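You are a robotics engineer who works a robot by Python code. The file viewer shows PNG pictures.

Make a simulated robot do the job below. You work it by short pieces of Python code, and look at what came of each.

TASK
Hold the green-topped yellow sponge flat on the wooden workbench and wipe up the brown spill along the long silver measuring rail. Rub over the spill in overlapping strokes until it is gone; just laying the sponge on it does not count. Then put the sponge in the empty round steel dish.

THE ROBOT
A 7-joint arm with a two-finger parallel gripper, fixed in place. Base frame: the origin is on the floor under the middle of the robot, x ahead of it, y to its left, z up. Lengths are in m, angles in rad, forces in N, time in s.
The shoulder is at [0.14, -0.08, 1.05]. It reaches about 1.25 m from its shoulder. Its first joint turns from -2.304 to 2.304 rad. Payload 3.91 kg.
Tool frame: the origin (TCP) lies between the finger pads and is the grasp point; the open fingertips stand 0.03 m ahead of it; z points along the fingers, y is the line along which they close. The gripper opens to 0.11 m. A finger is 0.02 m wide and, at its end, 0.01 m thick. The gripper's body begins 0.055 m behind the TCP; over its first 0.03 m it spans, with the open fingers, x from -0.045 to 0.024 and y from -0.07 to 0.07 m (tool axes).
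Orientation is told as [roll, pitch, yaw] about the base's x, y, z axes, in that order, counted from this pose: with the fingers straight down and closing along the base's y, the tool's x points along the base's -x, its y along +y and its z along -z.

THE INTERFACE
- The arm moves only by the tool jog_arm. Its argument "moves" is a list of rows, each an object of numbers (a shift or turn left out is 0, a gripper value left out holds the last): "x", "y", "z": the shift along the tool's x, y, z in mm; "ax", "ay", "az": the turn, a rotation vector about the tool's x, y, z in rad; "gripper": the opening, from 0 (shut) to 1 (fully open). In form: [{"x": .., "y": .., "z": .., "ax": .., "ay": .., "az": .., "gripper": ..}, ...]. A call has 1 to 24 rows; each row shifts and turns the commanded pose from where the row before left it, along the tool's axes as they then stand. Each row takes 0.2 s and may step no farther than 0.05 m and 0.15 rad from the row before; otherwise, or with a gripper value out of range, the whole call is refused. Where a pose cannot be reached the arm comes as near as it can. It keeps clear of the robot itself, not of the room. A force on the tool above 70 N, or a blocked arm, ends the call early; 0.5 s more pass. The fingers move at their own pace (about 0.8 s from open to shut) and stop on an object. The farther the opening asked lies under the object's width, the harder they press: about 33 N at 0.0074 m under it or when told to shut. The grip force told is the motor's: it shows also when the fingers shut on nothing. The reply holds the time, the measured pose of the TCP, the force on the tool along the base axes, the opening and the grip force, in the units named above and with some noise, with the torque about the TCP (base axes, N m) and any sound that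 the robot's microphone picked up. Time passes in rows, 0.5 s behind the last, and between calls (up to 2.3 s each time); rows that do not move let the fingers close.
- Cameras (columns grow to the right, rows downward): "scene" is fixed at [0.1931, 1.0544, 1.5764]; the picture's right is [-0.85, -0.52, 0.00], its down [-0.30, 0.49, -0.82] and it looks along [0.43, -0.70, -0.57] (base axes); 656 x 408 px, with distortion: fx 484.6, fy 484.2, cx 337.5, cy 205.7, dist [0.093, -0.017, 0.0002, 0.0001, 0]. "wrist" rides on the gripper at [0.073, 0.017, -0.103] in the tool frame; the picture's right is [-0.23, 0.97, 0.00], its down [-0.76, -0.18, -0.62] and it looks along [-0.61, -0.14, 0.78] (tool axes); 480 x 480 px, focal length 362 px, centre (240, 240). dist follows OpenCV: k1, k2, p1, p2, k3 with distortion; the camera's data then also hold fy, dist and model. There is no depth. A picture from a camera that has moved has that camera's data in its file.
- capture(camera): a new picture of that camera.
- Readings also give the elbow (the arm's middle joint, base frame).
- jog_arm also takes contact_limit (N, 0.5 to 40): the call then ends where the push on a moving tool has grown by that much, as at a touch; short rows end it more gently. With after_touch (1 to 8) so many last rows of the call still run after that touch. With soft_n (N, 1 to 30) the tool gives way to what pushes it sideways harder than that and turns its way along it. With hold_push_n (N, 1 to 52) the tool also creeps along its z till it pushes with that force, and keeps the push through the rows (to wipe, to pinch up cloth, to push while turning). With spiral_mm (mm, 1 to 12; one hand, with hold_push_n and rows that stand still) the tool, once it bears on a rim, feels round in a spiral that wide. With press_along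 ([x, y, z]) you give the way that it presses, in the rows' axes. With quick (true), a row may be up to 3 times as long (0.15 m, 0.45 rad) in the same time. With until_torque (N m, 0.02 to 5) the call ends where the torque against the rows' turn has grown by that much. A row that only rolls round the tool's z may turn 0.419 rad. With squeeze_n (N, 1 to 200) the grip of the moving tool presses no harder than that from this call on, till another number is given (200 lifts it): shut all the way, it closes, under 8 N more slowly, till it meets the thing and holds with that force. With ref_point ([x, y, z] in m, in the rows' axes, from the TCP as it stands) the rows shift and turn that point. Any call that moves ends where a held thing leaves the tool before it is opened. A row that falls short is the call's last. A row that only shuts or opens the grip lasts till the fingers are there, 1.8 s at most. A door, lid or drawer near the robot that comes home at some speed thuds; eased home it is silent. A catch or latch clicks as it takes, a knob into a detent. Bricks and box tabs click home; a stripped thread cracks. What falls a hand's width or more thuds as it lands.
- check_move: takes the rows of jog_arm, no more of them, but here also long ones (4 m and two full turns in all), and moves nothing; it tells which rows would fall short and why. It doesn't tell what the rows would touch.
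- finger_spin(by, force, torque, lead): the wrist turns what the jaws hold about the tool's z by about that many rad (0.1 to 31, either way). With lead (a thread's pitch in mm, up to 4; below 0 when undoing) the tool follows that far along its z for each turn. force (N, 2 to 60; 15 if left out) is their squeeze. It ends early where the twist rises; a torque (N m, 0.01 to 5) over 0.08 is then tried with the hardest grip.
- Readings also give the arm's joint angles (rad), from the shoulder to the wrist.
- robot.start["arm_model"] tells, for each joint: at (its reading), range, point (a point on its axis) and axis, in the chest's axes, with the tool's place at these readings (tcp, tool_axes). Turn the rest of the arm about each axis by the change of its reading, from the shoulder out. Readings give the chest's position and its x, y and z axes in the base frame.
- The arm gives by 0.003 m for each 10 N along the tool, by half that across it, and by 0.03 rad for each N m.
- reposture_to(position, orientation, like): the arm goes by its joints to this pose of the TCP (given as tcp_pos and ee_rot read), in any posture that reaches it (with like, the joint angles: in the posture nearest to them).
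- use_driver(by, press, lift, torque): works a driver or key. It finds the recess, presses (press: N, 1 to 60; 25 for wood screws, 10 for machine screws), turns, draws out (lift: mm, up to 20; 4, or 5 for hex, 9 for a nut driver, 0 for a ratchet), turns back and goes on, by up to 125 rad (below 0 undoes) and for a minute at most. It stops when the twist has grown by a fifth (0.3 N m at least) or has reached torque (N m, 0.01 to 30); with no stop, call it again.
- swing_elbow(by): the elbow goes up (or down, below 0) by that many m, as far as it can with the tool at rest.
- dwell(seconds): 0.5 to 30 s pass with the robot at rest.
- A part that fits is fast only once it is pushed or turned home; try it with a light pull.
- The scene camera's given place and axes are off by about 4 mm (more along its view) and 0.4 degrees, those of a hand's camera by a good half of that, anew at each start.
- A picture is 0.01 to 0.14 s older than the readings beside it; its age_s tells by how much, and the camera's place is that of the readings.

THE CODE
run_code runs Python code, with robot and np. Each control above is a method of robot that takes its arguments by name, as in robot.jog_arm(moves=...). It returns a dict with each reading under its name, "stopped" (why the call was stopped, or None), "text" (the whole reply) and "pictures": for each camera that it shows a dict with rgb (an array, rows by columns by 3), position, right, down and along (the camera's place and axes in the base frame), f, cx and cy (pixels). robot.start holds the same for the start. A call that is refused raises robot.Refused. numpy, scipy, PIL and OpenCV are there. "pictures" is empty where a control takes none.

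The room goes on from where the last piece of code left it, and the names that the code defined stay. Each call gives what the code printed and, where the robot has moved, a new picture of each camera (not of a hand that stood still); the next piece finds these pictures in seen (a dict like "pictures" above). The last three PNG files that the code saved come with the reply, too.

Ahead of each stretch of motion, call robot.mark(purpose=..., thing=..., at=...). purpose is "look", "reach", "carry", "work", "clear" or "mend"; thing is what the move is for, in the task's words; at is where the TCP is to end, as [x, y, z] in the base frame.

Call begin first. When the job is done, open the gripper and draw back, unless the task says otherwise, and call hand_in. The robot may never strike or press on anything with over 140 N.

Request:
begin()

```text
The code runs in /workdir/runs/start0.
clock: 0.0
tcp_pos: [0.5134, -0.154, 1.2066]
ee_rot: [0.0, -0.001, -0.001]
force: [-0.4, -0.7, 0.2]
moment: [-0.02, 0.0, 0.01]
opening: 0.11
grip_force: 0.0
joint angles: [0.129, -0.248, -0.054, 2.26, -0.014, 1.129, -0.176]
elbow: [0.0529, -0.0675, 1.5887]
chest position: [0.1399, -0.0, 1.0493]
chest axes: [[1.0, 0.0, 0.0], [0.0, 1.0, 0.0], [0.0, 0.0, 1.0]]
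at 0 s; pictures: scene, wrist
```

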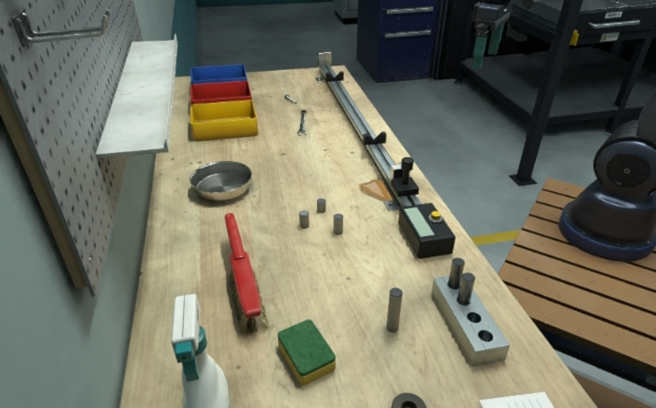

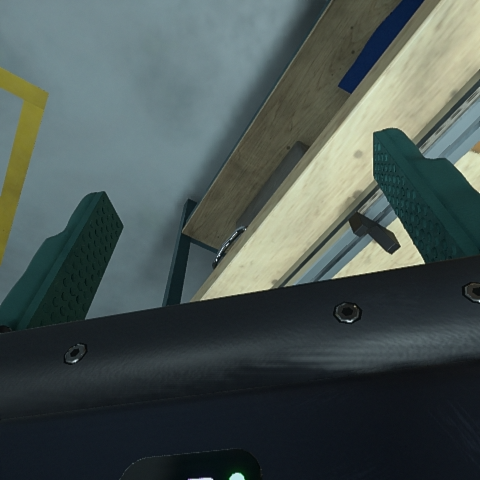

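```python
import cv2, json
from PIL import Image
s=robot.start
for k,v in s.items():
    if k!='pictures': print(k,v)
for c,p in s['pictures'].items():
    print(c,{k:(v if k!='rgb' else v.shape) for k,v in p.items()})
im=s['pictures']['scene']['rgb']
Image.fromarray(im).resize((1640,1020),Image.LANCZOS).save('s0.png')
Image.fromarray(im[130:280,280:480]).resize((1400,1050),Image.LANCZOS).save('s1.png')
```

```text
stopped None
text clock: 0.0
tcp_pos: [0.5134, -0.154, 1.2066]
ee_rot: [0.0, -0.001, -0.001]
force: [-0.4, -0.7, 0.2]
moment: [-0.02, 0.0, 0.01]
opening: 0.11
grip_force: 0.0
joint angles: [0.129, -0.248, -0.054, 2.26, -0.014, 1.129, -0.176]
elbow: [0.0529, -0.0675, 1.5887]
chest position: [0.1399, -0.0, 1.0493]
chest axes: [[1.0, 0.0, 0.0], [0.0, 1.0, 0.0], [0.0, 0.0, 1.0]]
clock 0.0
tcp_pos [0.5134, -0.154, 1.2066]
ee_rot [0.0, -0.001, -0.001]
force [-0.4, -0.7, 0.2]
moment [-0.02, 0.0, 0.01]
opening 0.11
grip_force 0.0
joint angles [0.129, -0.248, -0.054, 2.26, -0.014, 1.129, -0.176]
elbow [0.0529, -0.0675, 1.5887]
chest position [0.1399, -0.0, 1.0493]
chest axes [[1.0, 0.0, 0.0], [0.0, 1.0, 0.0], [0.0, 0.0, 1.0]]
arm_model {'at': [0.12985, -0.24836, -0.05358, 2.26072, -0.01449, 1.12888, -0.17558], 'range': [[-2.25147, 2.25147], [-1.46608, 2.05949], [-2.56563, 2.56563], [0.03491, 2.56563], [-2.86234, 2.86234], [-2.00713, 2.00713], [-3.00197, 3.00197]], 'point': [[0.0, -0.08, -0.1698], [0.0, -0.08, 0.0002], [-0.0396, -0.0748, 0.1575], [-0.0894, -0.0707, 0.5353], [0.0714, -0.0999, 0.5073], [0.3735, -0.1535, 0.3621], [0.3735, -0.1535, 0.2921]], 'axis': [[0.0, 0.0, -1.0], [0.1296, 0.9916, 0.0], [-0.2438, 0.0319, 0.9693], [0.1809, 0.9834, 0.0132], [0.89, -0.158, -0.4276], [0.1748, 0.9846, 0.0], [0.0001, 0.0, -1.0]], 'slides': [False, False, False, False, False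, False, False], 'tcp': [0.3735, -0.1535, 0.1571], 'tool_axes': [[-1.0, 0.0001, -0.0001], [0.0001, 1.0, 0.0], [0.0001, 0.0, -1.0]]}
scene {'position': array([0.1931, 1.0544, 1.5764]), 'right': array([-0.853, -0.522,  0.   ]), 'down': array([-0.3001,  0.4905, -0.8181]), 'along': array([ 0.427 , -0.6978, -0.575 ]), 'f': 484.6, 'cx': 337.5, 'cy': 205.7, 'fy': 484.2, 'dist': array([ 0.093 , -0.017 ,  0.0002,  0.0001,  0.    ]), 'model': 'radial', 'age_s': 0.018, 'rgb': (408, 656, 3)}
wrist {'position': array([ 0.4404, -0.1373,  1.3096]), 'right': array([2.273e-01, 9.738e-01, 7.000e-04]), 'down': array([ 0.7613, -0.1781,  0.6235]), 'along': array([ 0.6073, -0.1412, -0.7819]), 'f': 362.1, 'cx': 240.0, 'cy': 240.0, 'age_s': 0.019, 'rgb': (480, 480, 3)}
at 0 s; pictures: s0.png, s1.png
```

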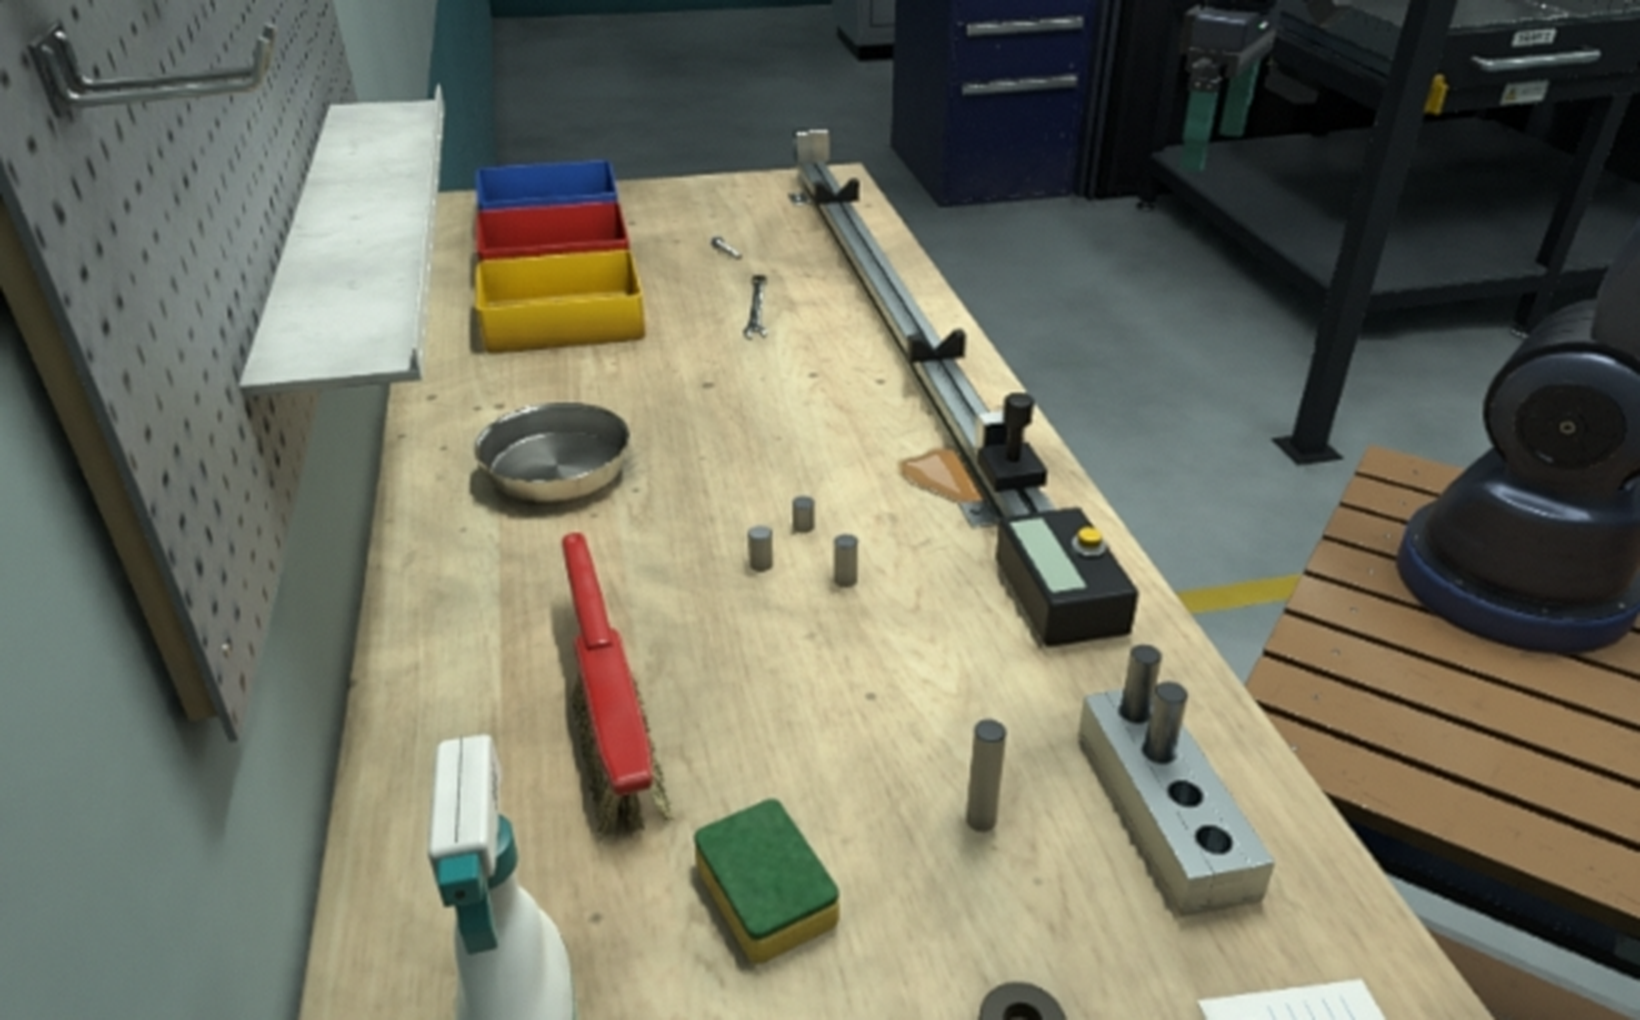

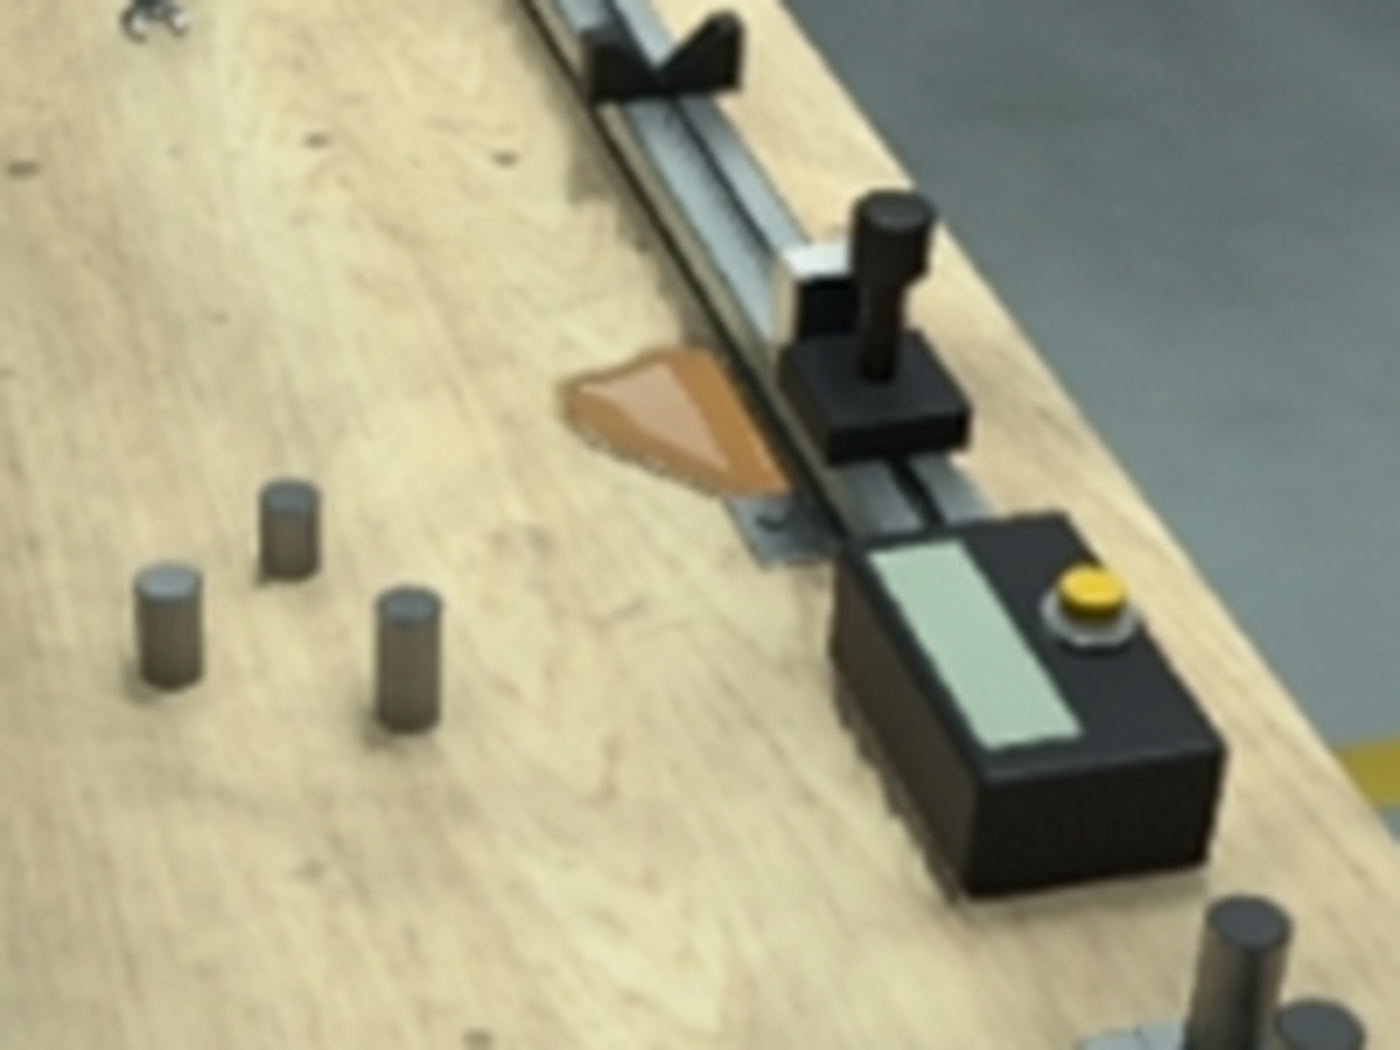

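```python
def avg(cam,n=6):
    ps=[robot.capture(camera=cam)['pictures'][cam] for _ in range(n)]
    p=dict(ps[-1]); p['rgb']=np.clip(np.mean([q['rgb'].astype(float) for q in ps],0),0,255).astype(np.uint8)
    for k in ['position','right','down','along']:
        p[k]=np.mean([q[k] for q in ps],0)
    return p
def ray(p,u,v):
    K=np.array([[p['f'],0,p['cx']],[0,p.get('fy',p['f']),p['cy']],[0,0,1]])
    d=np.array(p.get('dist',np.zeros(5)),float)
    x,y=cv2.undistortPoints(np.array([[[u,v]]],float),K,d)[0,0]
    r=x*np.array(p['right'])+y*np.array(p['down'])+np.array(p['along'])
    return np.array(p['position']),r/np.linalg.norm(r)
def onz(p,u,v,z):
    o,r=ray(p,u,v); return o+r*(z-o[2])/r[2]
def proj(p,P):
    P=np.atleast_2d(P).astype(float)-np.array(p['position'])
    c=np.stack([P@np.array(p['right']),P@np.array(p['down']),P@np.array(p['along'])],1)
    K=np.array([[p['f'],0,p['cx']],[0,p.get('fy',p['f']),p['cy']],[0,0,1]])
    d=np.array(p.get('dist',np.zeros(5)),float)
    return cv2.projectPoints(c,np.zeros(3),np.zeros(3),K,d)[0][:,0]
def tri(*obs):
    A=np.zeros((3,3));b=np.zeros(3);rs=[]
    for p,u,v in obs:
        o,r=ray(p,u,v);M=np.eye(3)-np.outer(r,r);A+=M;b+=M@o;rs.append((o,M))
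    X=np.linalg.solve(A,b)
    return X,[float(np.linalg.norm(M@(X-o))) for o,M in rs]
def crop(p,x0,y0,x1,y1,k,name,step=10):
    im=p['rgb'] if isinstance(p,dict) else p
    a=cv2.resize(im[y0:y1,x0:x1],None,fx=k,fy=k,interpolation=cv2.INTER_CUBIC).copy()
    for x in range((x0//step+1)*step,x1,step):
        X=int((x-x0+0.5)*k); cv2.line(a,(X,0),(X,10),(255,0,0),1); cv2.putText(a,str(x),(X-12,22),0,0.4,(255,0,0),1)
        for y in range((y0//step+1)*step,y1,step):
            Y=int((y-y0+0.5)*k); cv2.circle(a,(X,Y),1,(255,0,0),-1)
    for y in range((y0//step+1)*step,y1,step):
        Y=int((y-y0+0.5)*k); cv2.line(a,(0,Y),(10,Y),(255,0,0),1); cv2.putText(a,str(y),(12,Y+4),0,0.4,(255,0,0),1)
    Image.fromarray(a).save(name)
S0=avg('scene');W0=avg('wrist')
crop(W0,280,60,480,300,5,'w0.png')
crop(S0,330,100,450,220,9,'s1.png')
crop(S0,260,305,350,395,11,'s2.png')
```

```text
at 0 s; pictures: w0.png, s1.png, s2.png
```

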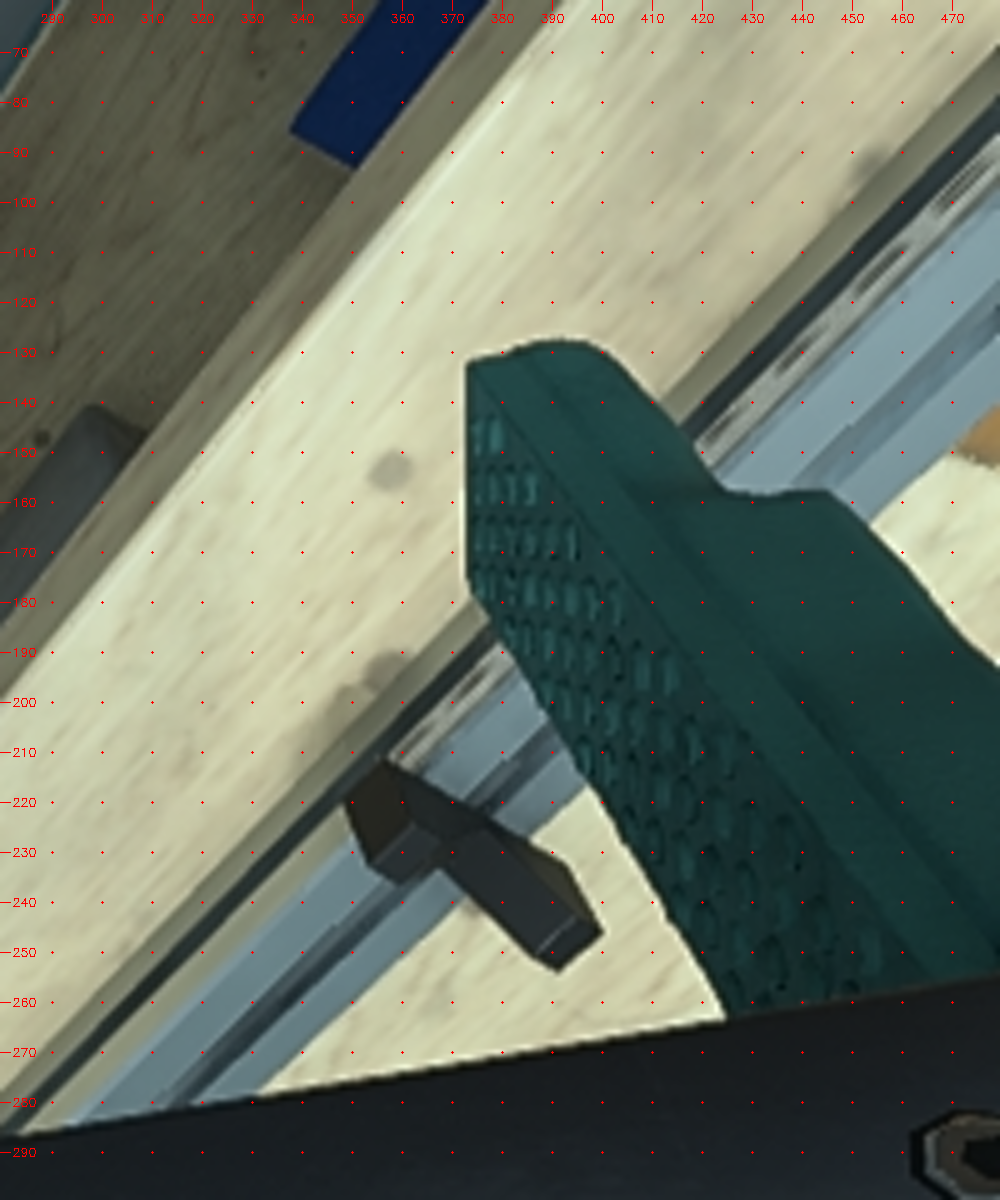

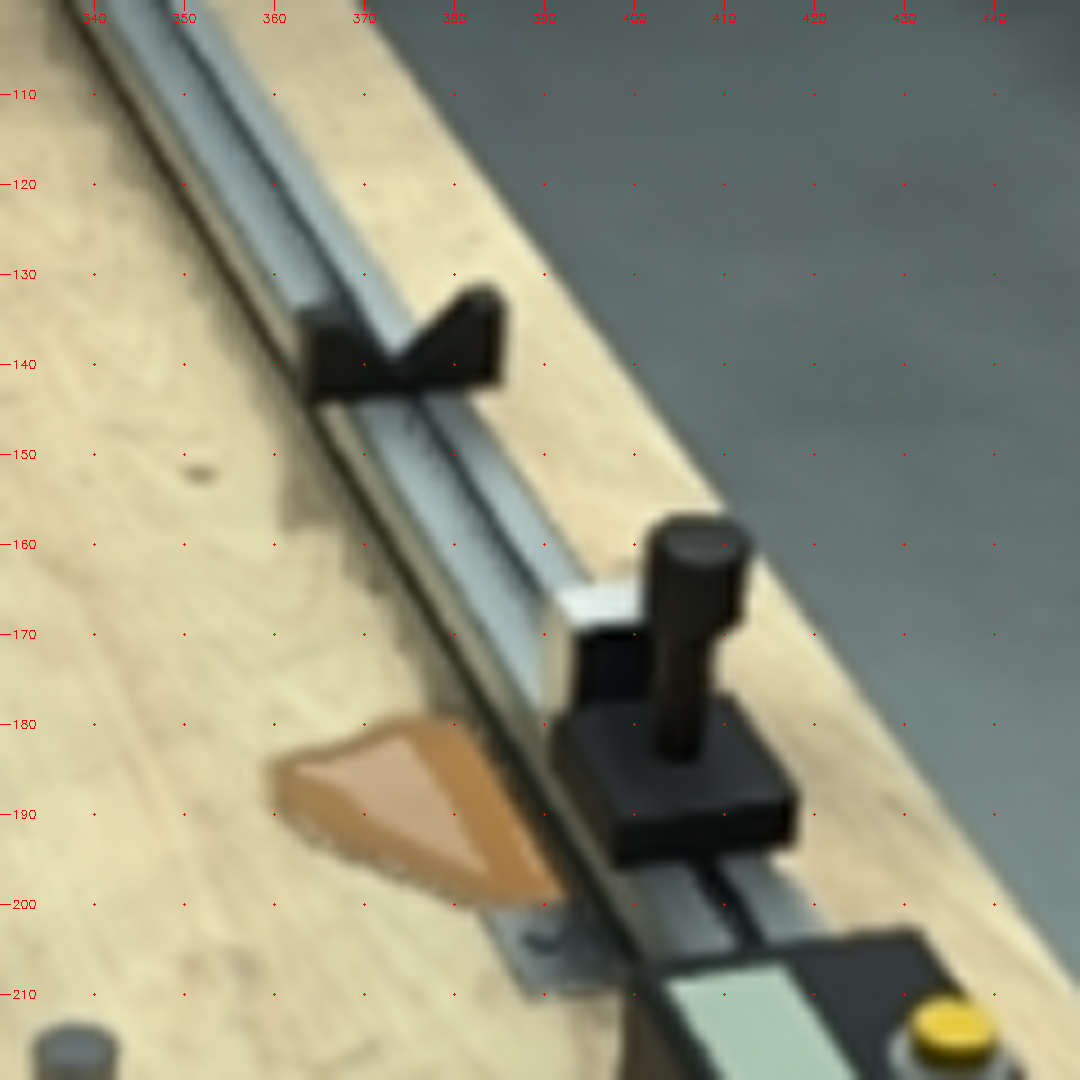

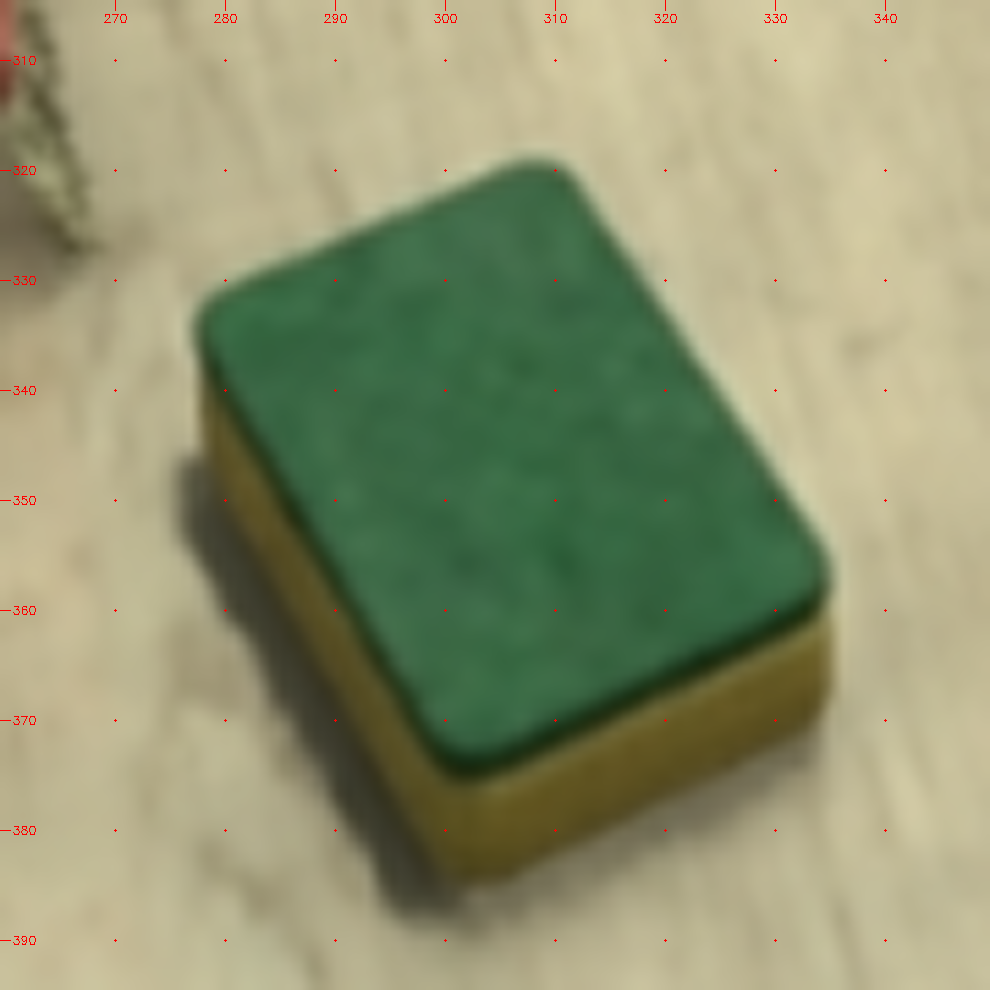

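```python
np.set_printoptions(precision=4,suppress=True)
print(tri((W0,394,248),(S0,364.5,134)))
print(tri((W0,359,229),(S0,383.5,132)))
def plane(p,a,b):
    o,r1=ray(p,*a);_,r2=ray(p,*b);n=np.cross(r1,r2);return o,n/np.linalg.norm(n)
o,n=plane(W0,(391,62),(281,197))
for uv in [(369,100),(400,142.5),(449,208),(580,395)]:
    o2,r=ray(S0,*uv);print(o2+r*((o-o2)@n)/(r@n))
print(tri((W0,471,150),(S0,374,179.5)))
```

```text
(array([ 0.7616, -0.0174,  0.9674]), [1.4028568690781624e-05, 1.4028568690857992e-05])
(array([ 0.7235, -0.0582,  0.9658]), [0.0001643545031236162, 0.00016435450312382956])
[ 0.9428 -0.3835  0.895 ]
[ 0.7111 -0.1502  0.8954]
[0.4632 0.0984 0.8974]
[0.1152 0.4567 0.8854]
(array([0.6774, 0.0869, 0.9063]), [0.004716197984339939, 0.004716197984340044])
at 0 s; pictures: none, as the robot has not moved
```

```python
ZT=0.897
def ortho(p,c,ex,ey,w,h,z,res=0.001,name=None,step=0.05):
    # image right = ex, image up = ey
    c=np.array(c);ex=np.array(ex);ey=np.array(ey)
    a=np.arange(-w/2,w/2,res);b=np.arange(h/2,-h/2,-res)
    A,B=np.meshgrid(a,b)
    P=np.stack([c[0]+A*ex[0]+B*ey[0],c[1]+A*ex[1]+B*ey[1],np.full_like(A,z)],-1).reshape(-1,3)
    Q=P-np.array(p['position'])
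    x=Q@np.array(p['right']);y=Q@np.array(p['down']);zz=Q@np.array(p['along'])
    x=x/zz;y=y/zz
    d=np.array(p.get('dist',np.zeros(5)),float);r2=x*x+y*y
    k=1+d[0]*r2+d[1]*r2*r2
    xd=x*k+2*d[2]*x*y+d[3]*(r2+2*x*x);yd=y*k+d[2]*(r2+2*y*y)+2*d[3]*x*y
    U=(xd*p['f']+p['cx']);V=(yd*p.get('fy',p['f'])+p['cy'])
    U[(zz<=0)|(r2>2)]=-10
    im=cv2.remap(p['rgb'],U.reshape(A.shape).astype(np.float32),V.reshape(A.shape).astype(np.float32),cv2.INTER_CUBIC)
    raw=im.copy()
    if name:
        for i in np.arange(-np.floor(w/2/step),np.floor(w/2/step)+1):
            X=int(round((i*step+w/2)/res)); cv2.putText(im,'%d'%round(i*step*1000),(X-12,14),0,0.4,(255,0,0),1)
            for j in np.arange(-np.floor(h/2/step),np.floor(h/2/step)+1):
                Y=int(round((h/2-j*step)/res)); cv2.circle(im,(X,Y),1,(255,0,0),-1)
                if i==0: cv2.putText(im,'%d'%round(j*step*1000),(2,Y+4),0,0.4,(255,0,0),1)
        Image.fromarray(im).save(name)
    return raw
ortho(S0,(0.7,0.35),(1,0),(0,1),1.2,1.1,ZT,0.001,'o.png')
for z in [0.927,0.93,0.935]:
    C=np.array([onz(S0,*uv,z) for uv in [(275.8,332),(309.8,317.3),(336.8,358),(300.7,375.3)]])
    print(z,C.mean(0),[np.linalg.norm(C[i]-C[i-1]).round(4) for i in range(4)],[np.degrees(np.arctan2(*(C[i]-C[i-1])[1::-1])).round(1) for i in range(4)])
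print(onz(S0,302,385,ZT),onz(S0,302,373.5,0.927))
for uv in [(337,103),(363,143),(383,181),(392.5,199),(398,208),(360,186),(374,179.5),(383,200),(388,210)]: print(uv,onz(S0,*uv,ZT))
```

```text
0.927 [0.5127 0.633  0.927 ] [np.float64(0.0965), np.float64(0.0644), np.float64(0.0969), np.float64(0.064)] [np.float64(-29.1), np.float64(-118.7), np.float64(150.7), np.float64(60.9)]
0.93 [0.5112 0.635  0.93  ] [np.float64(0.0961), np.float64(0.0641), np.float64(0.0965), np.float64(0.0637)] [np.float64(-29.1), np.float64(-118.7), np.float64(150.7), np.float64(60.9)]
0.935 [0.5088 0.6382 0.935 ] [np.float64(0.0954), np.float64(0.0636), np.float64(0.0957), np.float64(0.0632)] [np.float64(-29.1), np.float64(-118.7), np.float64(150.7), np.float64(60.9)]
[0.4877 0.6808 0.897 ] [0.4861 0.6809 0.927 ]
(337, 103) [ 1.023  -0.2986  0.897 ]
(363, 143) [ 0.8026 -0.0874  0.897 ]
(383, 181) [0.6546 0.0712 0.897 ]
(392.5, 199) [0.5962 0.1339 0.897 ]
(398, 208) [0.5678 0.1618 0.897 ]
(360, 186) [0.6943 0.1239 0.897 ]
(374, 179.5) [0.6783 0.077  0.897 ]
(383, 200) [0.6143 0.1501 0.897 ]
(388, 210) [0.5846 0.1818 0.897 ]
at 0 s; pictures: o.png
```

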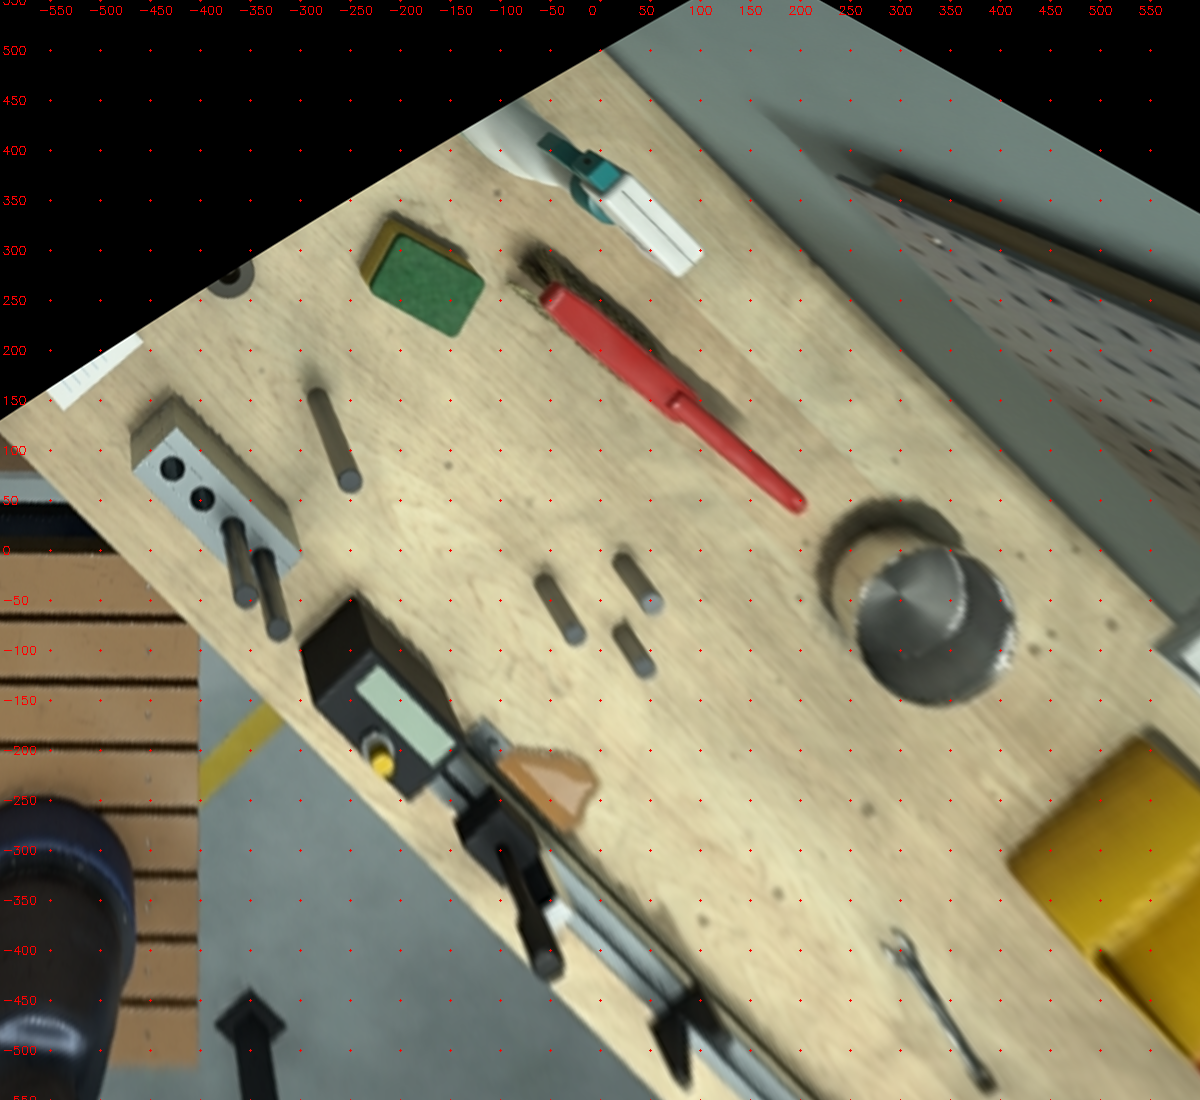

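```python
ang=np.radians(-45.3);U=np.array([np.cos(ang),np.sin(ang),0]);V=np.array([-U[1],U[0],0]);O=np.array([0.5962,0.1339,ZT])
def rf(P): P=np.array(P)-O; return np.array([P@U,P@V,P[2]])*1000
def onv(p,u,v,vv):
    o,r=ray(p,u,v); return o+r*((O+V*vv-o)@V)/(r@V)
print('Vblock',rf([0.7616,-0.0174,0.9674]),rf([0.7235,-0.0582,0.9658]))
vc=(rf([0.7616,-0.0174,0.9674])[1]+rf([0.7235,-0.0582,0.9658])[1])/2000
for vv in [vc,-0.02,-0.022]:
    print(vv,'knob top',rf(onv(S0,407.3,159.7,vv)),'knob base',rf(onv(S0,404.8,182.5,vv)),'rail groove',rf(onv(S0,383,156,vv)))
for uv in [(398,190.5),(418,188),(391,180)]: print('slider',rf(onz(S0,*uv,ZT+0.05)))
for n,uv in dict(pin1=(321.2,210),pin2=(304,225.5),pin3=(338,231.5),pin4=(392.5,327),box=(399.5,224),box2=(418,257.5),tab=(383,200),tab2=(388,210),sp1=(359.5,186),sp2=(374,179.5),sp3=(381,180)).items(): print(n,rf(onz(S0,*uv,ZT)),onz(S0,*uv,ZT))
ortho(S0,O,U,V,0.4,0.4,ZT,0.0004,'o.png',0.02)
crop(S0,175,145,270,215,11,'s1.png')
crop(S0,450,0,540,80,11,'s2.png')
print(proj(S0,[0.5134,-0.154,1.2066]),proj(S0,W0['position']))
```

```text
Vblock [223.8854  11.1426  70.4   ] [226.0867 -44.6373  68.8   ]
-0.01674736747125099 knob top [-29.8138 -16.7474 126.1496] knob base [-28.033  -16.7474  63.3395] rail groove [138.4733 -16.7474  44.1873]
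-0.02 knob top [-21.9943 -20.     121.3852] knob base [-20.1981 -20.      58.0341] rail groove [147.7421 -20.      38.717 ]
-0.022 knob top [-17.1861 -22.     118.4556] knob base [-15.3806 -22.      54.7719] rail groove [153.4413 -22.      35.3534]
slider [-38.0466   2.5838  50.    ]
slider [-38.6747 -47.0457  50.    ]
slider [10.2018  3.864  50.    ]
pin1 [ -5.4485 181.9521   0.    ] [0.7217 0.2658 0.897 ]
pin2 [-56.4777 232.8967   0.    ] [0.722  0.3379 0.897 ]
pin3 [-96.1906 161.8191   0.    ] [0.6436 0.3161 0.897 ]
pin4 [-386.9073  130.3288    0.    ] [0.4167 0.5006 0.897 ]
box [-101.3024   17.0428    0.    ] [0.5371 0.2179 0.897 ]
box2 [-220.8819   17.8646    0.    ] [0.4535 0.3035 0.897 ]
tab [ 1.2234 24.252   0.    ] [0.6143 0.1501 0.897 ]
tab2 [-42.225  25.497   0.   ] [0.5846 0.1818 0.897 ]
sp1 [76.4198 63.9042  0.    ] [0.6954 0.1245 0.897 ]
sp2 [98.2042 18.2828  0.    ] [0.6783 0.077  0.897 ]
sp3 [91.5784  1.0755  0.    ] [0.6614 0.0696 0.897 ]
[[485.3291  46.1499]] [[525.078    4.9402]]
at 0 s; pictures: o.png, s1.png, s2.png
```

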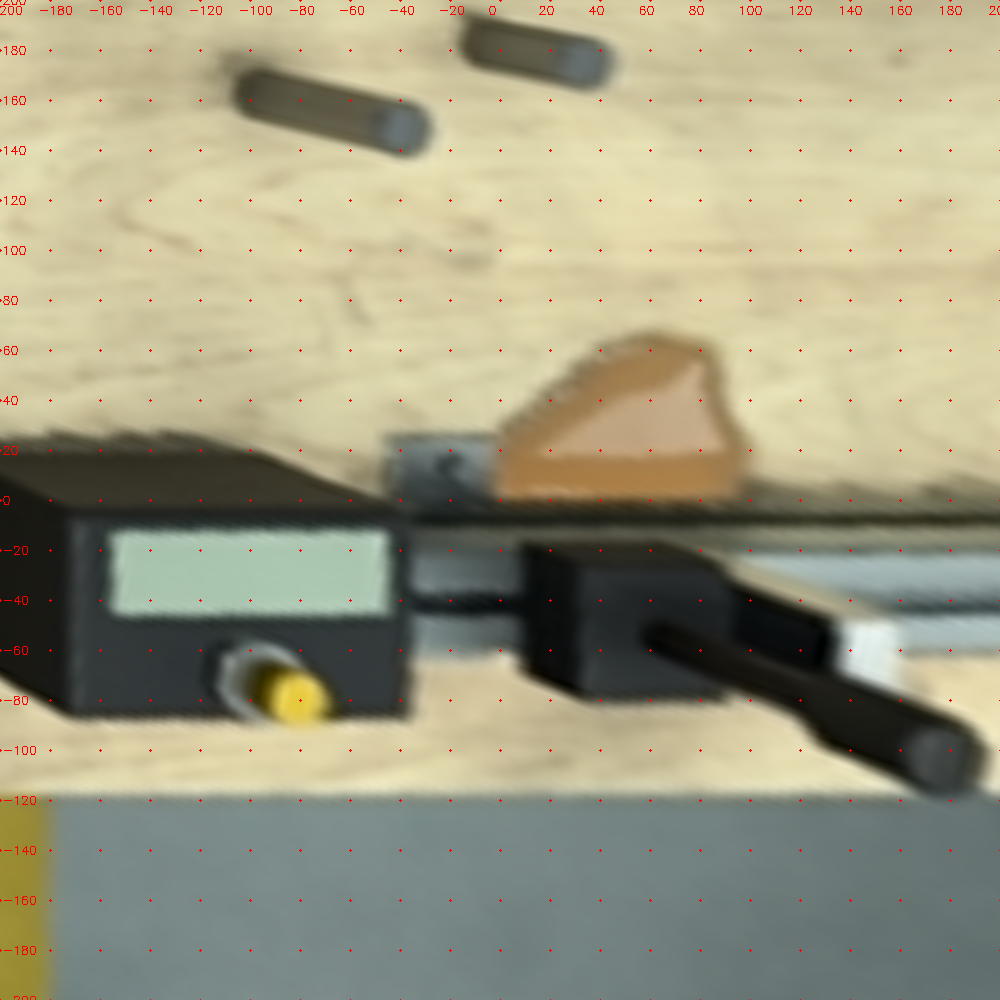

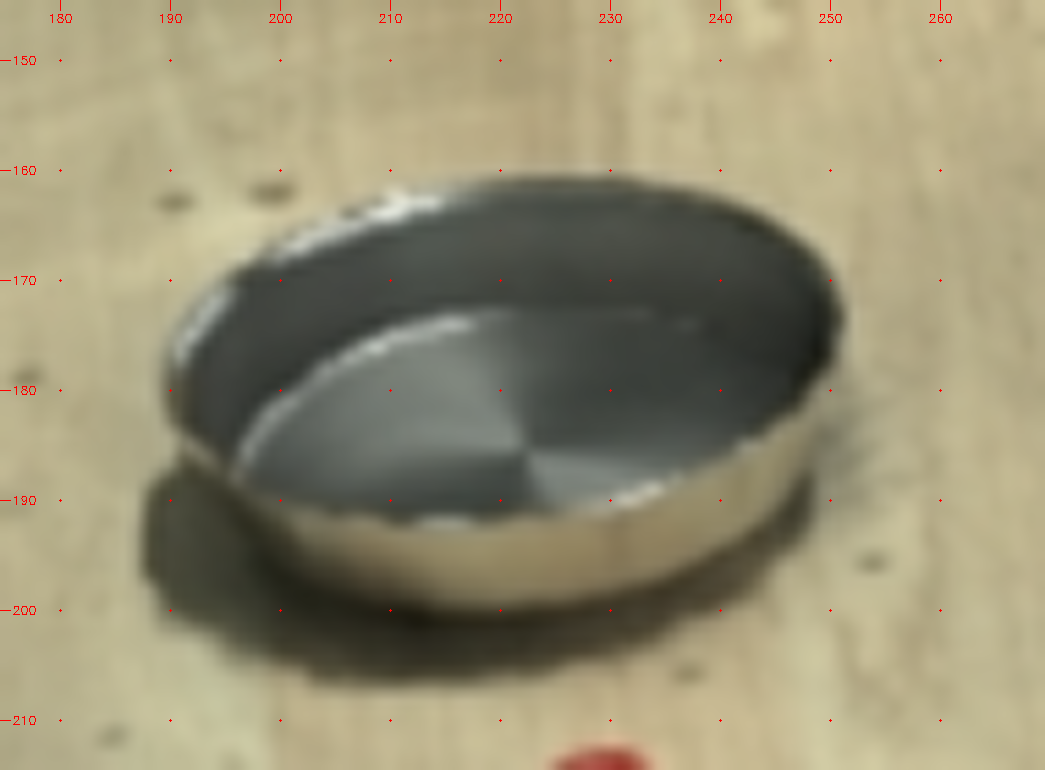

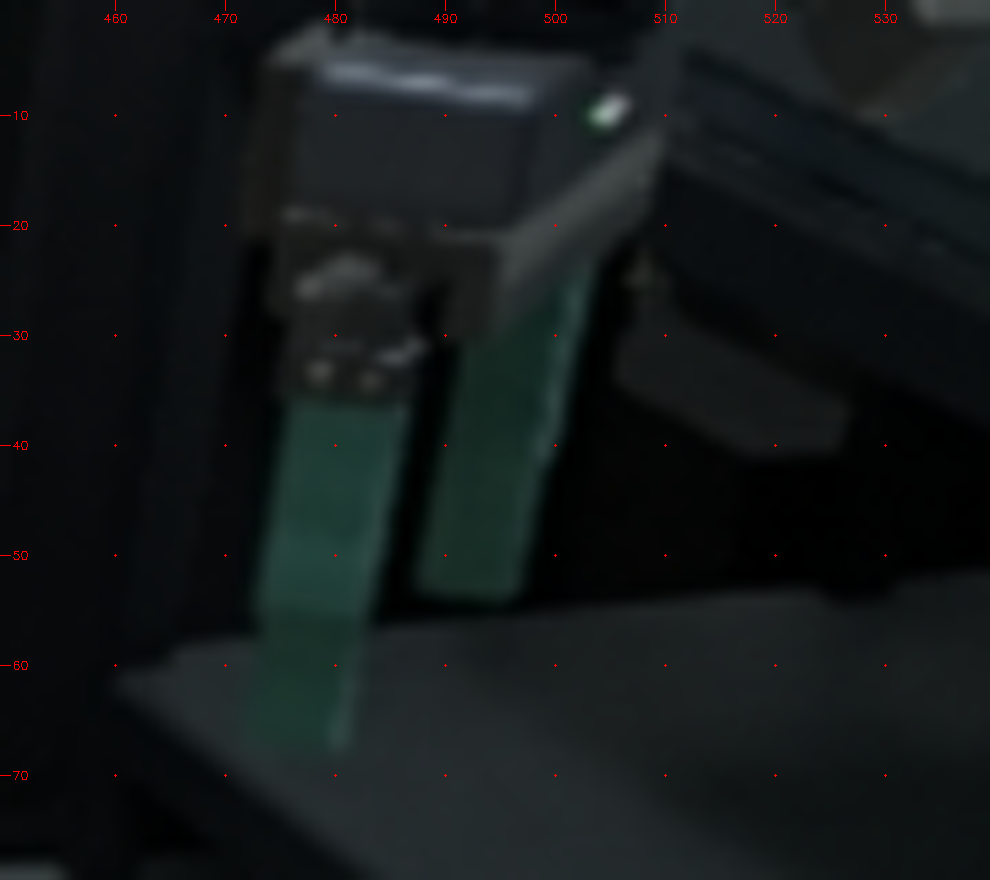

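```python
from scipy.spatial.transform import Rotation as Rot, Slerp
R0=np.diag([-1.,1,-1])
def Rof(e): return Rot.from_euler('xyz',e).as_matrix()@R0
def Ryaw(y): return Rof([0,0,y])
def rows_from(p0,Ra,poses,grips=None):
    rows=[];p=np.array(p0,float);R=Ra
    for i,(q,Rq) in enumerate(poses):
        d=R.T@(np.array(q)-p)*1000;w=Rot.from_matrix(R.T@Rq).as_rotvec()
        r=dict(x=float(d[0]),y=float(d[1]),z=float(d[2]),ax=float(w[0]),ay=float(w[1]),az=float(w[2]))
        if grips is not None and grips[i] is not None: r['gripper']=float(grips[i])
        rows.append(r);p=np.array(q,float);R=Rq
    return rows
def bez(ctrl,n=400):
    from math import comb
    ctrl=np.array(ctrl,float);m=len(ctrl)-1;t=np.linspace(0,1,n)[:,None]
    return sum(comb(m,i)*t**i*(1-t)**(m-i)*ctrl[i] for i in range(m+1))
def prof(n,ramp=3):
    v=np.array([min(1,(i+0.6)/ramp,(n-i-0.4)/ramp) for i in range(n)]);return np.cumsum(v)/v.sum()
def path(ctrl,Ra,Rb,n,ramp=3,t0=0,t1=1):
    B=bez(ctrl);L=np.r_[0,np.cumsum(np.linalg.norm(np.diff(B,axis=0),axis=1))]
    sl=Slerp([0,1],Rot.from_matrix([Ra,Rb]));out=[]
    for s_ in prof(n,ramp):
        out.append((np.array([np.interp(s_*L[-1],L,B[:,k]) for k in range(3)]),sl(np.clip((s_-t0)/(t1-t0),0,1)).as_matrix()))
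    return out
def mx(rows): return max(np.linalg.norm([r.get(k,0) for k in 'xyz']) for r in rows),max(np.linalg.norm([r.get(k,0) for k in ('ax','ay','az')]) for r in rows)
last=robot.start
p0=np.array(last['tcp_pos']);Ra=Ryaw(0)
yg=np.radians(-29.2);yw=ang-np.pi/2
print(Ryaw(yw)[:,0],V)
dish=onz(S0,222.3,185.5,ZT+0.003);print('dish',dish,rf(dish))
for z in [0.03,0.035,0.04,0.045]:
    pts=np.array([onz(S0,*uv,ZT+z) for uv in [(189.5,180),(200,167),(215,161.3),(228,160.5),(242,163.5),(251,173),(243,185),(230,190.3),(215,192.3),(200,190)]])
    A=np.c_[2*pts[:,:2],np.ones(len(pts))];c=np.linalg.lstsq(A,(pts[:,:2]**2).sum(1),rcond=None)[0];print(z,c[:2],np.sqrt(c[2]+c[0]**2+c[1]**2))
pg=np.array([0.512,0.633,ZT+0.04])
ps=[(pg+[0,0,0.07],Ryaw(yg)),(pg,Ryaw(yg)),(pg+[0,0,0.12],Ryaw(yg)),(O+U*0.1+V*0.07+[0,0,0.16],Ryaw(yw)),(O+U*0.14+V*0.048+[0,0,0.04],Ryaw(yw)),(O+U*0.02+V*0.048+[0,0,0.04],Ryaw(yw)),(O+U*0.1+V*0.07+[0,0,0.16],Ryaw(yw)),(dish+[0,0,0.12],Ryaw(yw)),(dish+[0,0,0.04],Ryaw(yw))]
print(robot.check_move(moves=rows_from(p0,Ra,ps))['text'])
pre=pg+[0,0,0.07]+Ryaw(yg)[:,0]*0.004
P=path([p0,[0.53,0.35,1.21],[pre[0],pre[1],1.18],pre],Ra,Ryaw(yg),23,t1=0.9)
rows=rows_from(p0,Ra,P);print(mx(rows));print(np.array([q for q,_ in P]))
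print(robot.check_move(moves=rows)['text'])
```

```text
[0.7108 0.7034 0.    ] [0.7108 0.7034 0.    ]
dish [0.9947 0.3109 0.9   ] [154.4936 407.7494   3.    ]
0.03 [0.9979 0.3076] 0.07641872665373359
0.035 [0.9917 0.3134] 0.07583034717533628
0.04 [0.9855 0.3191] 0.07524196769694676
0.045 [0.9793 0.3249] 0.07465358821855414
every row is in reach
(np.float64(43.23902546438991), np.float64(0.028032791066135633))
[[ 0.5137 -0.1454  1.2067]
 [ 0.5144 -0.1223  1.2068]
 [ 0.5155 -0.0848  1.2068]
 [ 0.5166 -0.0416  1.2067]
 [ 0.5175  0.0016  1.2064]
 [ 0.5183  0.0448  1.2058]
 [ 0.5189  0.0881  1.2048]
 [ 0.5193  0.1313  1.2034]
 [ 0.5196  0.1745  1.2015]
 [ 0.5197  0.2176  1.1991]
 [ 0.5196  0.2608  1.196 ]
 [ 0.5193  0.3038  1.192 ]
 [ 0.5188  0.3468  1.1869]
 [ 0.5181  0.3895  1.1805]
 [ 0.5171  0.432   1.1724]
 [ 0.516   0.4739  1.162 ]
 [ 0.5146  0.5149  1.1484]
 [ 0.513   0.5541  1.1303]
 [ 0.5112  0.5896  1.1058]
 [ 0.5097  0.6175  1.073 ]
 [ 0.5088  0.6315  1.0384]
 [ 0.5085  0.6347  1.0156]
 [ 0.5085  0.635   1.007 ]]
every row is in reach
at 0 s; pictures: scene, wrist
```

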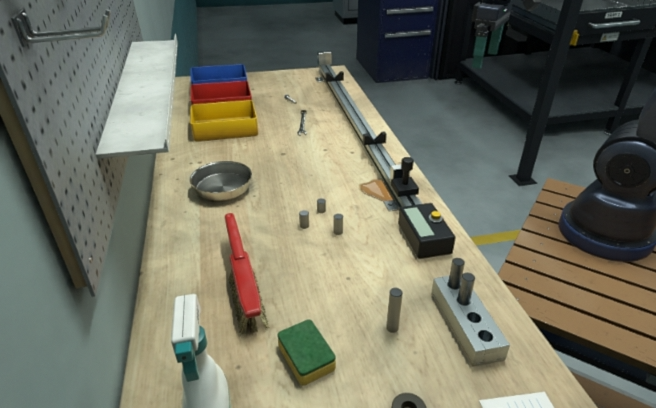

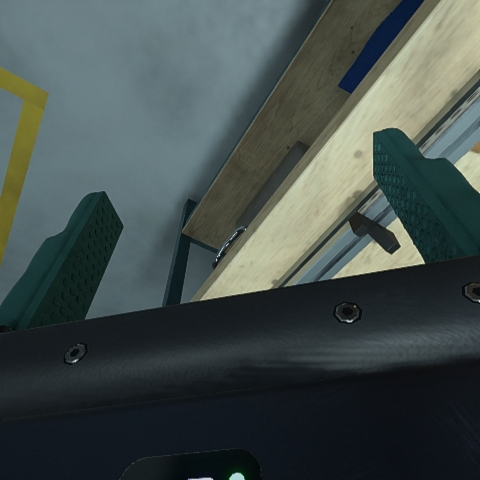

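```python
def subpath(ctrl,Ra,Rb,s0,s1,n,ramp=2,t0=0,t1=1):
    B=bez(ctrl);L=np.r_[0,np.cumsum(np.linalg.norm(np.diff(B,axis=0),axis=1))]
    sl=Slerp([0,1],Rot.from_matrix([Ra,Rb]));out=[]
    for s_ in s0+(s1-s0)*prof(n,ramp):
        out.append((np.array([np.interp(s_*L[-1],L,B[:,k]) for k in range(3)]),sl(np.clip((s_-t0)/(t1-t0),0,1)).as_matrix()))
    return out
ctrl=[p0,[0.53,0.35,1.21],[pre[0],pre[1],1.18],pre]
cmd=(p0,Ra)
def go(P,grips=None,**kw):
    global cmd,last
    rows=rows_from(cmd[0],cmd[1],P,grips);print('max step',mx(rows))
    last=robot.jog_arm(moves=rows,**kw);cmd=P[-1]
    print(last['text']);print('cmd',cmd[0],'rail frame',rf(last['tcp_pos']))
    return last
robot.mark(purpose='reach',thing='green-topped yellow sponge',at=pg.tolist())
go(subpath(ctrl,Ra,Ryaw(yg),0,0.375,9,t1=0.9))
W1=avg('wrist');crop(W1,100,0,400,300,4,'w1.png')
```

```text
max step (np.float64(45.49105820444044), np.float64(0.029492832267496803))
clock: 2.5
tcp_pos: [0.5186, 0.1754, 1.203]
ee_rot: [-0.001, 0.0, -0.217]
force: [0.8, -0.6, 0.8]
moment: [0.0, -0.01, 0.0]
opening: 0.11
grip_force: 0.1
joint angles: [-0.089, -0.11, 0.469, 2.135, 0.054, 1.108, 0.747]
elbow: [0.1181, -0.0633, 1.5916]
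joints allow a turn about the tool's z of: [2.269, -3.665]
chest position: [0.1399, -0.0, 1.0493]
chest axes: [[1.0, 0.0, 0.0], [0.0, 1.0, 0.0], [0.0, 0.0, 1.0]]
cmd [0.5196 0.1734 1.2016] rail frame [-84.0816 -25.9672 306.    ]
at 2 s; pictures: scene, wrist, w1.png
```

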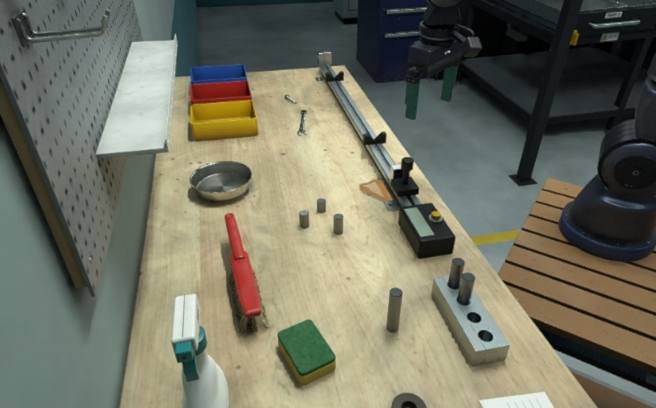

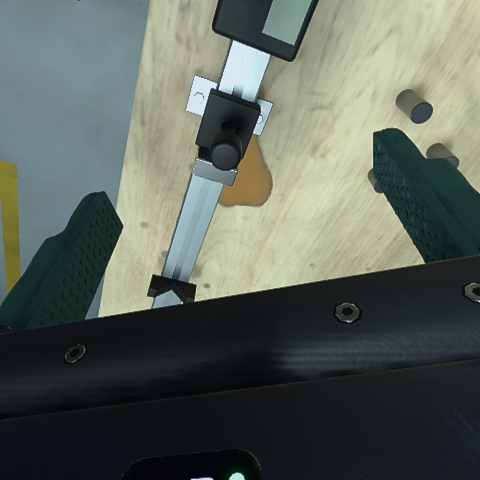

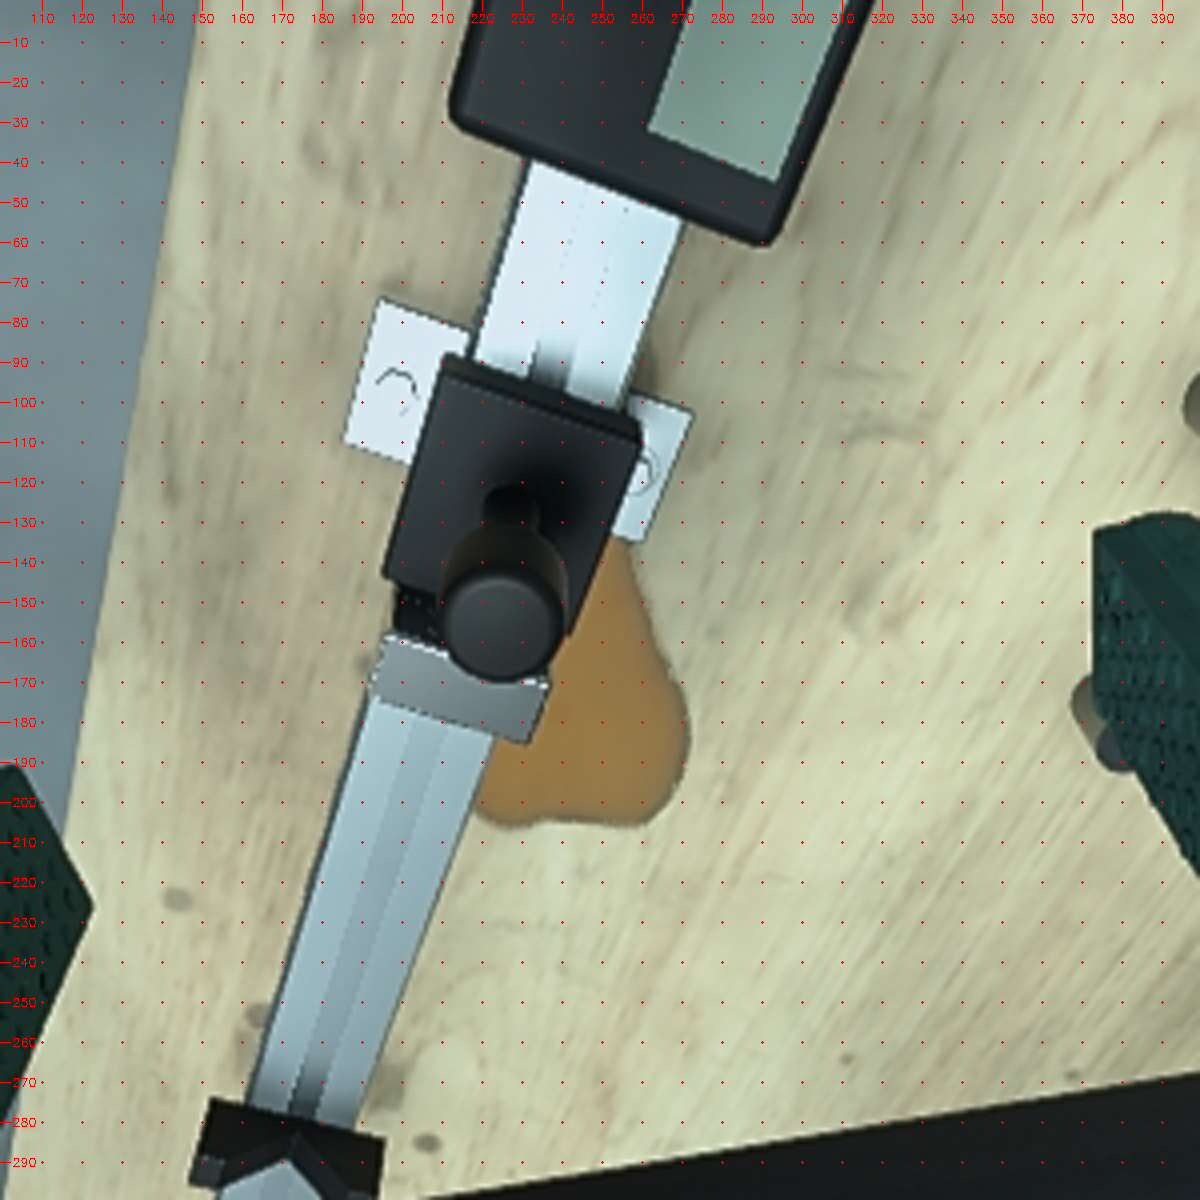

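```python
def T(n,*o):
    X,e=tri(*o);print(n,X,rf(X),np.round(e,4));return X
T('knot',(W1,206,285),(S0,351.7,152.2))
T('knot2',(W1,143.7,224.5),(W0,357.7,153.7))
T('knob',(W1,224.5,156),(S0,407.3,159.7))
T('tab near',(W1,272.7,103),(S0,388,210))
T('tab far',(W1,260,135),(S0,383,200))
T('slider',(W1,259.5,111),(S0,398,190.5))
T('slider',(W1,210,93),(S0,418,188))
T('stop',(W1,231.5,185.3),(S0,391,165.3))
T('pin3 top',(W1,421.5,112),(S0,338,216.3))
T('display',(W1,293,45),(S0,403.5,208.6))
ortho(W1,O,U,V,0.5,0.3,ZT,0.0004,'o.png',0.02)
ortho(W1,O,U,V,0.5,0.3,ZT+0.038,0.0004,'o2.png',0.02);
```

```text
knot [ 0.8032 -0.0205  0.8977] [255.3653  38.5768   0.6971] [0.0006 0.0006]
knot2 [ 0.6617 -0.041   0.8982] [170.3564 -76.4709   1.2435] [0.0003 0.0003]
knob [0.5675 0.1369 1.0196] [-22.2724 -18.2821 122.6072] [0.0016 0.0016]
tab near [0.5846 0.1836 0.8984] [-43.4751  26.6692   1.4362] [0.0007 0.0007]
tab far [0.6113 0.1568 0.9021] [-5.6834 26.8722  5.1043] [0.0001 0.0001]
slider [0.568  0.1725 0.954 ] [-47.2716   7.0464  56.9648] [0.0008 0.0008]
slider [0.533  0.1371 0.953 ] [-46.726  -42.6827  55.9827] [0.0007 0.0007]
stop [0.6149 0.1194 0.9816] [23.4732  3.0805 84.6318] [0.0014 0.0014]
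pin3 top [0.6432 0.3174 0.941 ] [-97.3204 162.474   44.0345] [0.0004 0.0004]
display [0.53   0.2218 0.946 ] [-109.0314   14.7846   48.9922] [0.0007 0.0007]
at 2 s; pictures: o.png, o2.png
```

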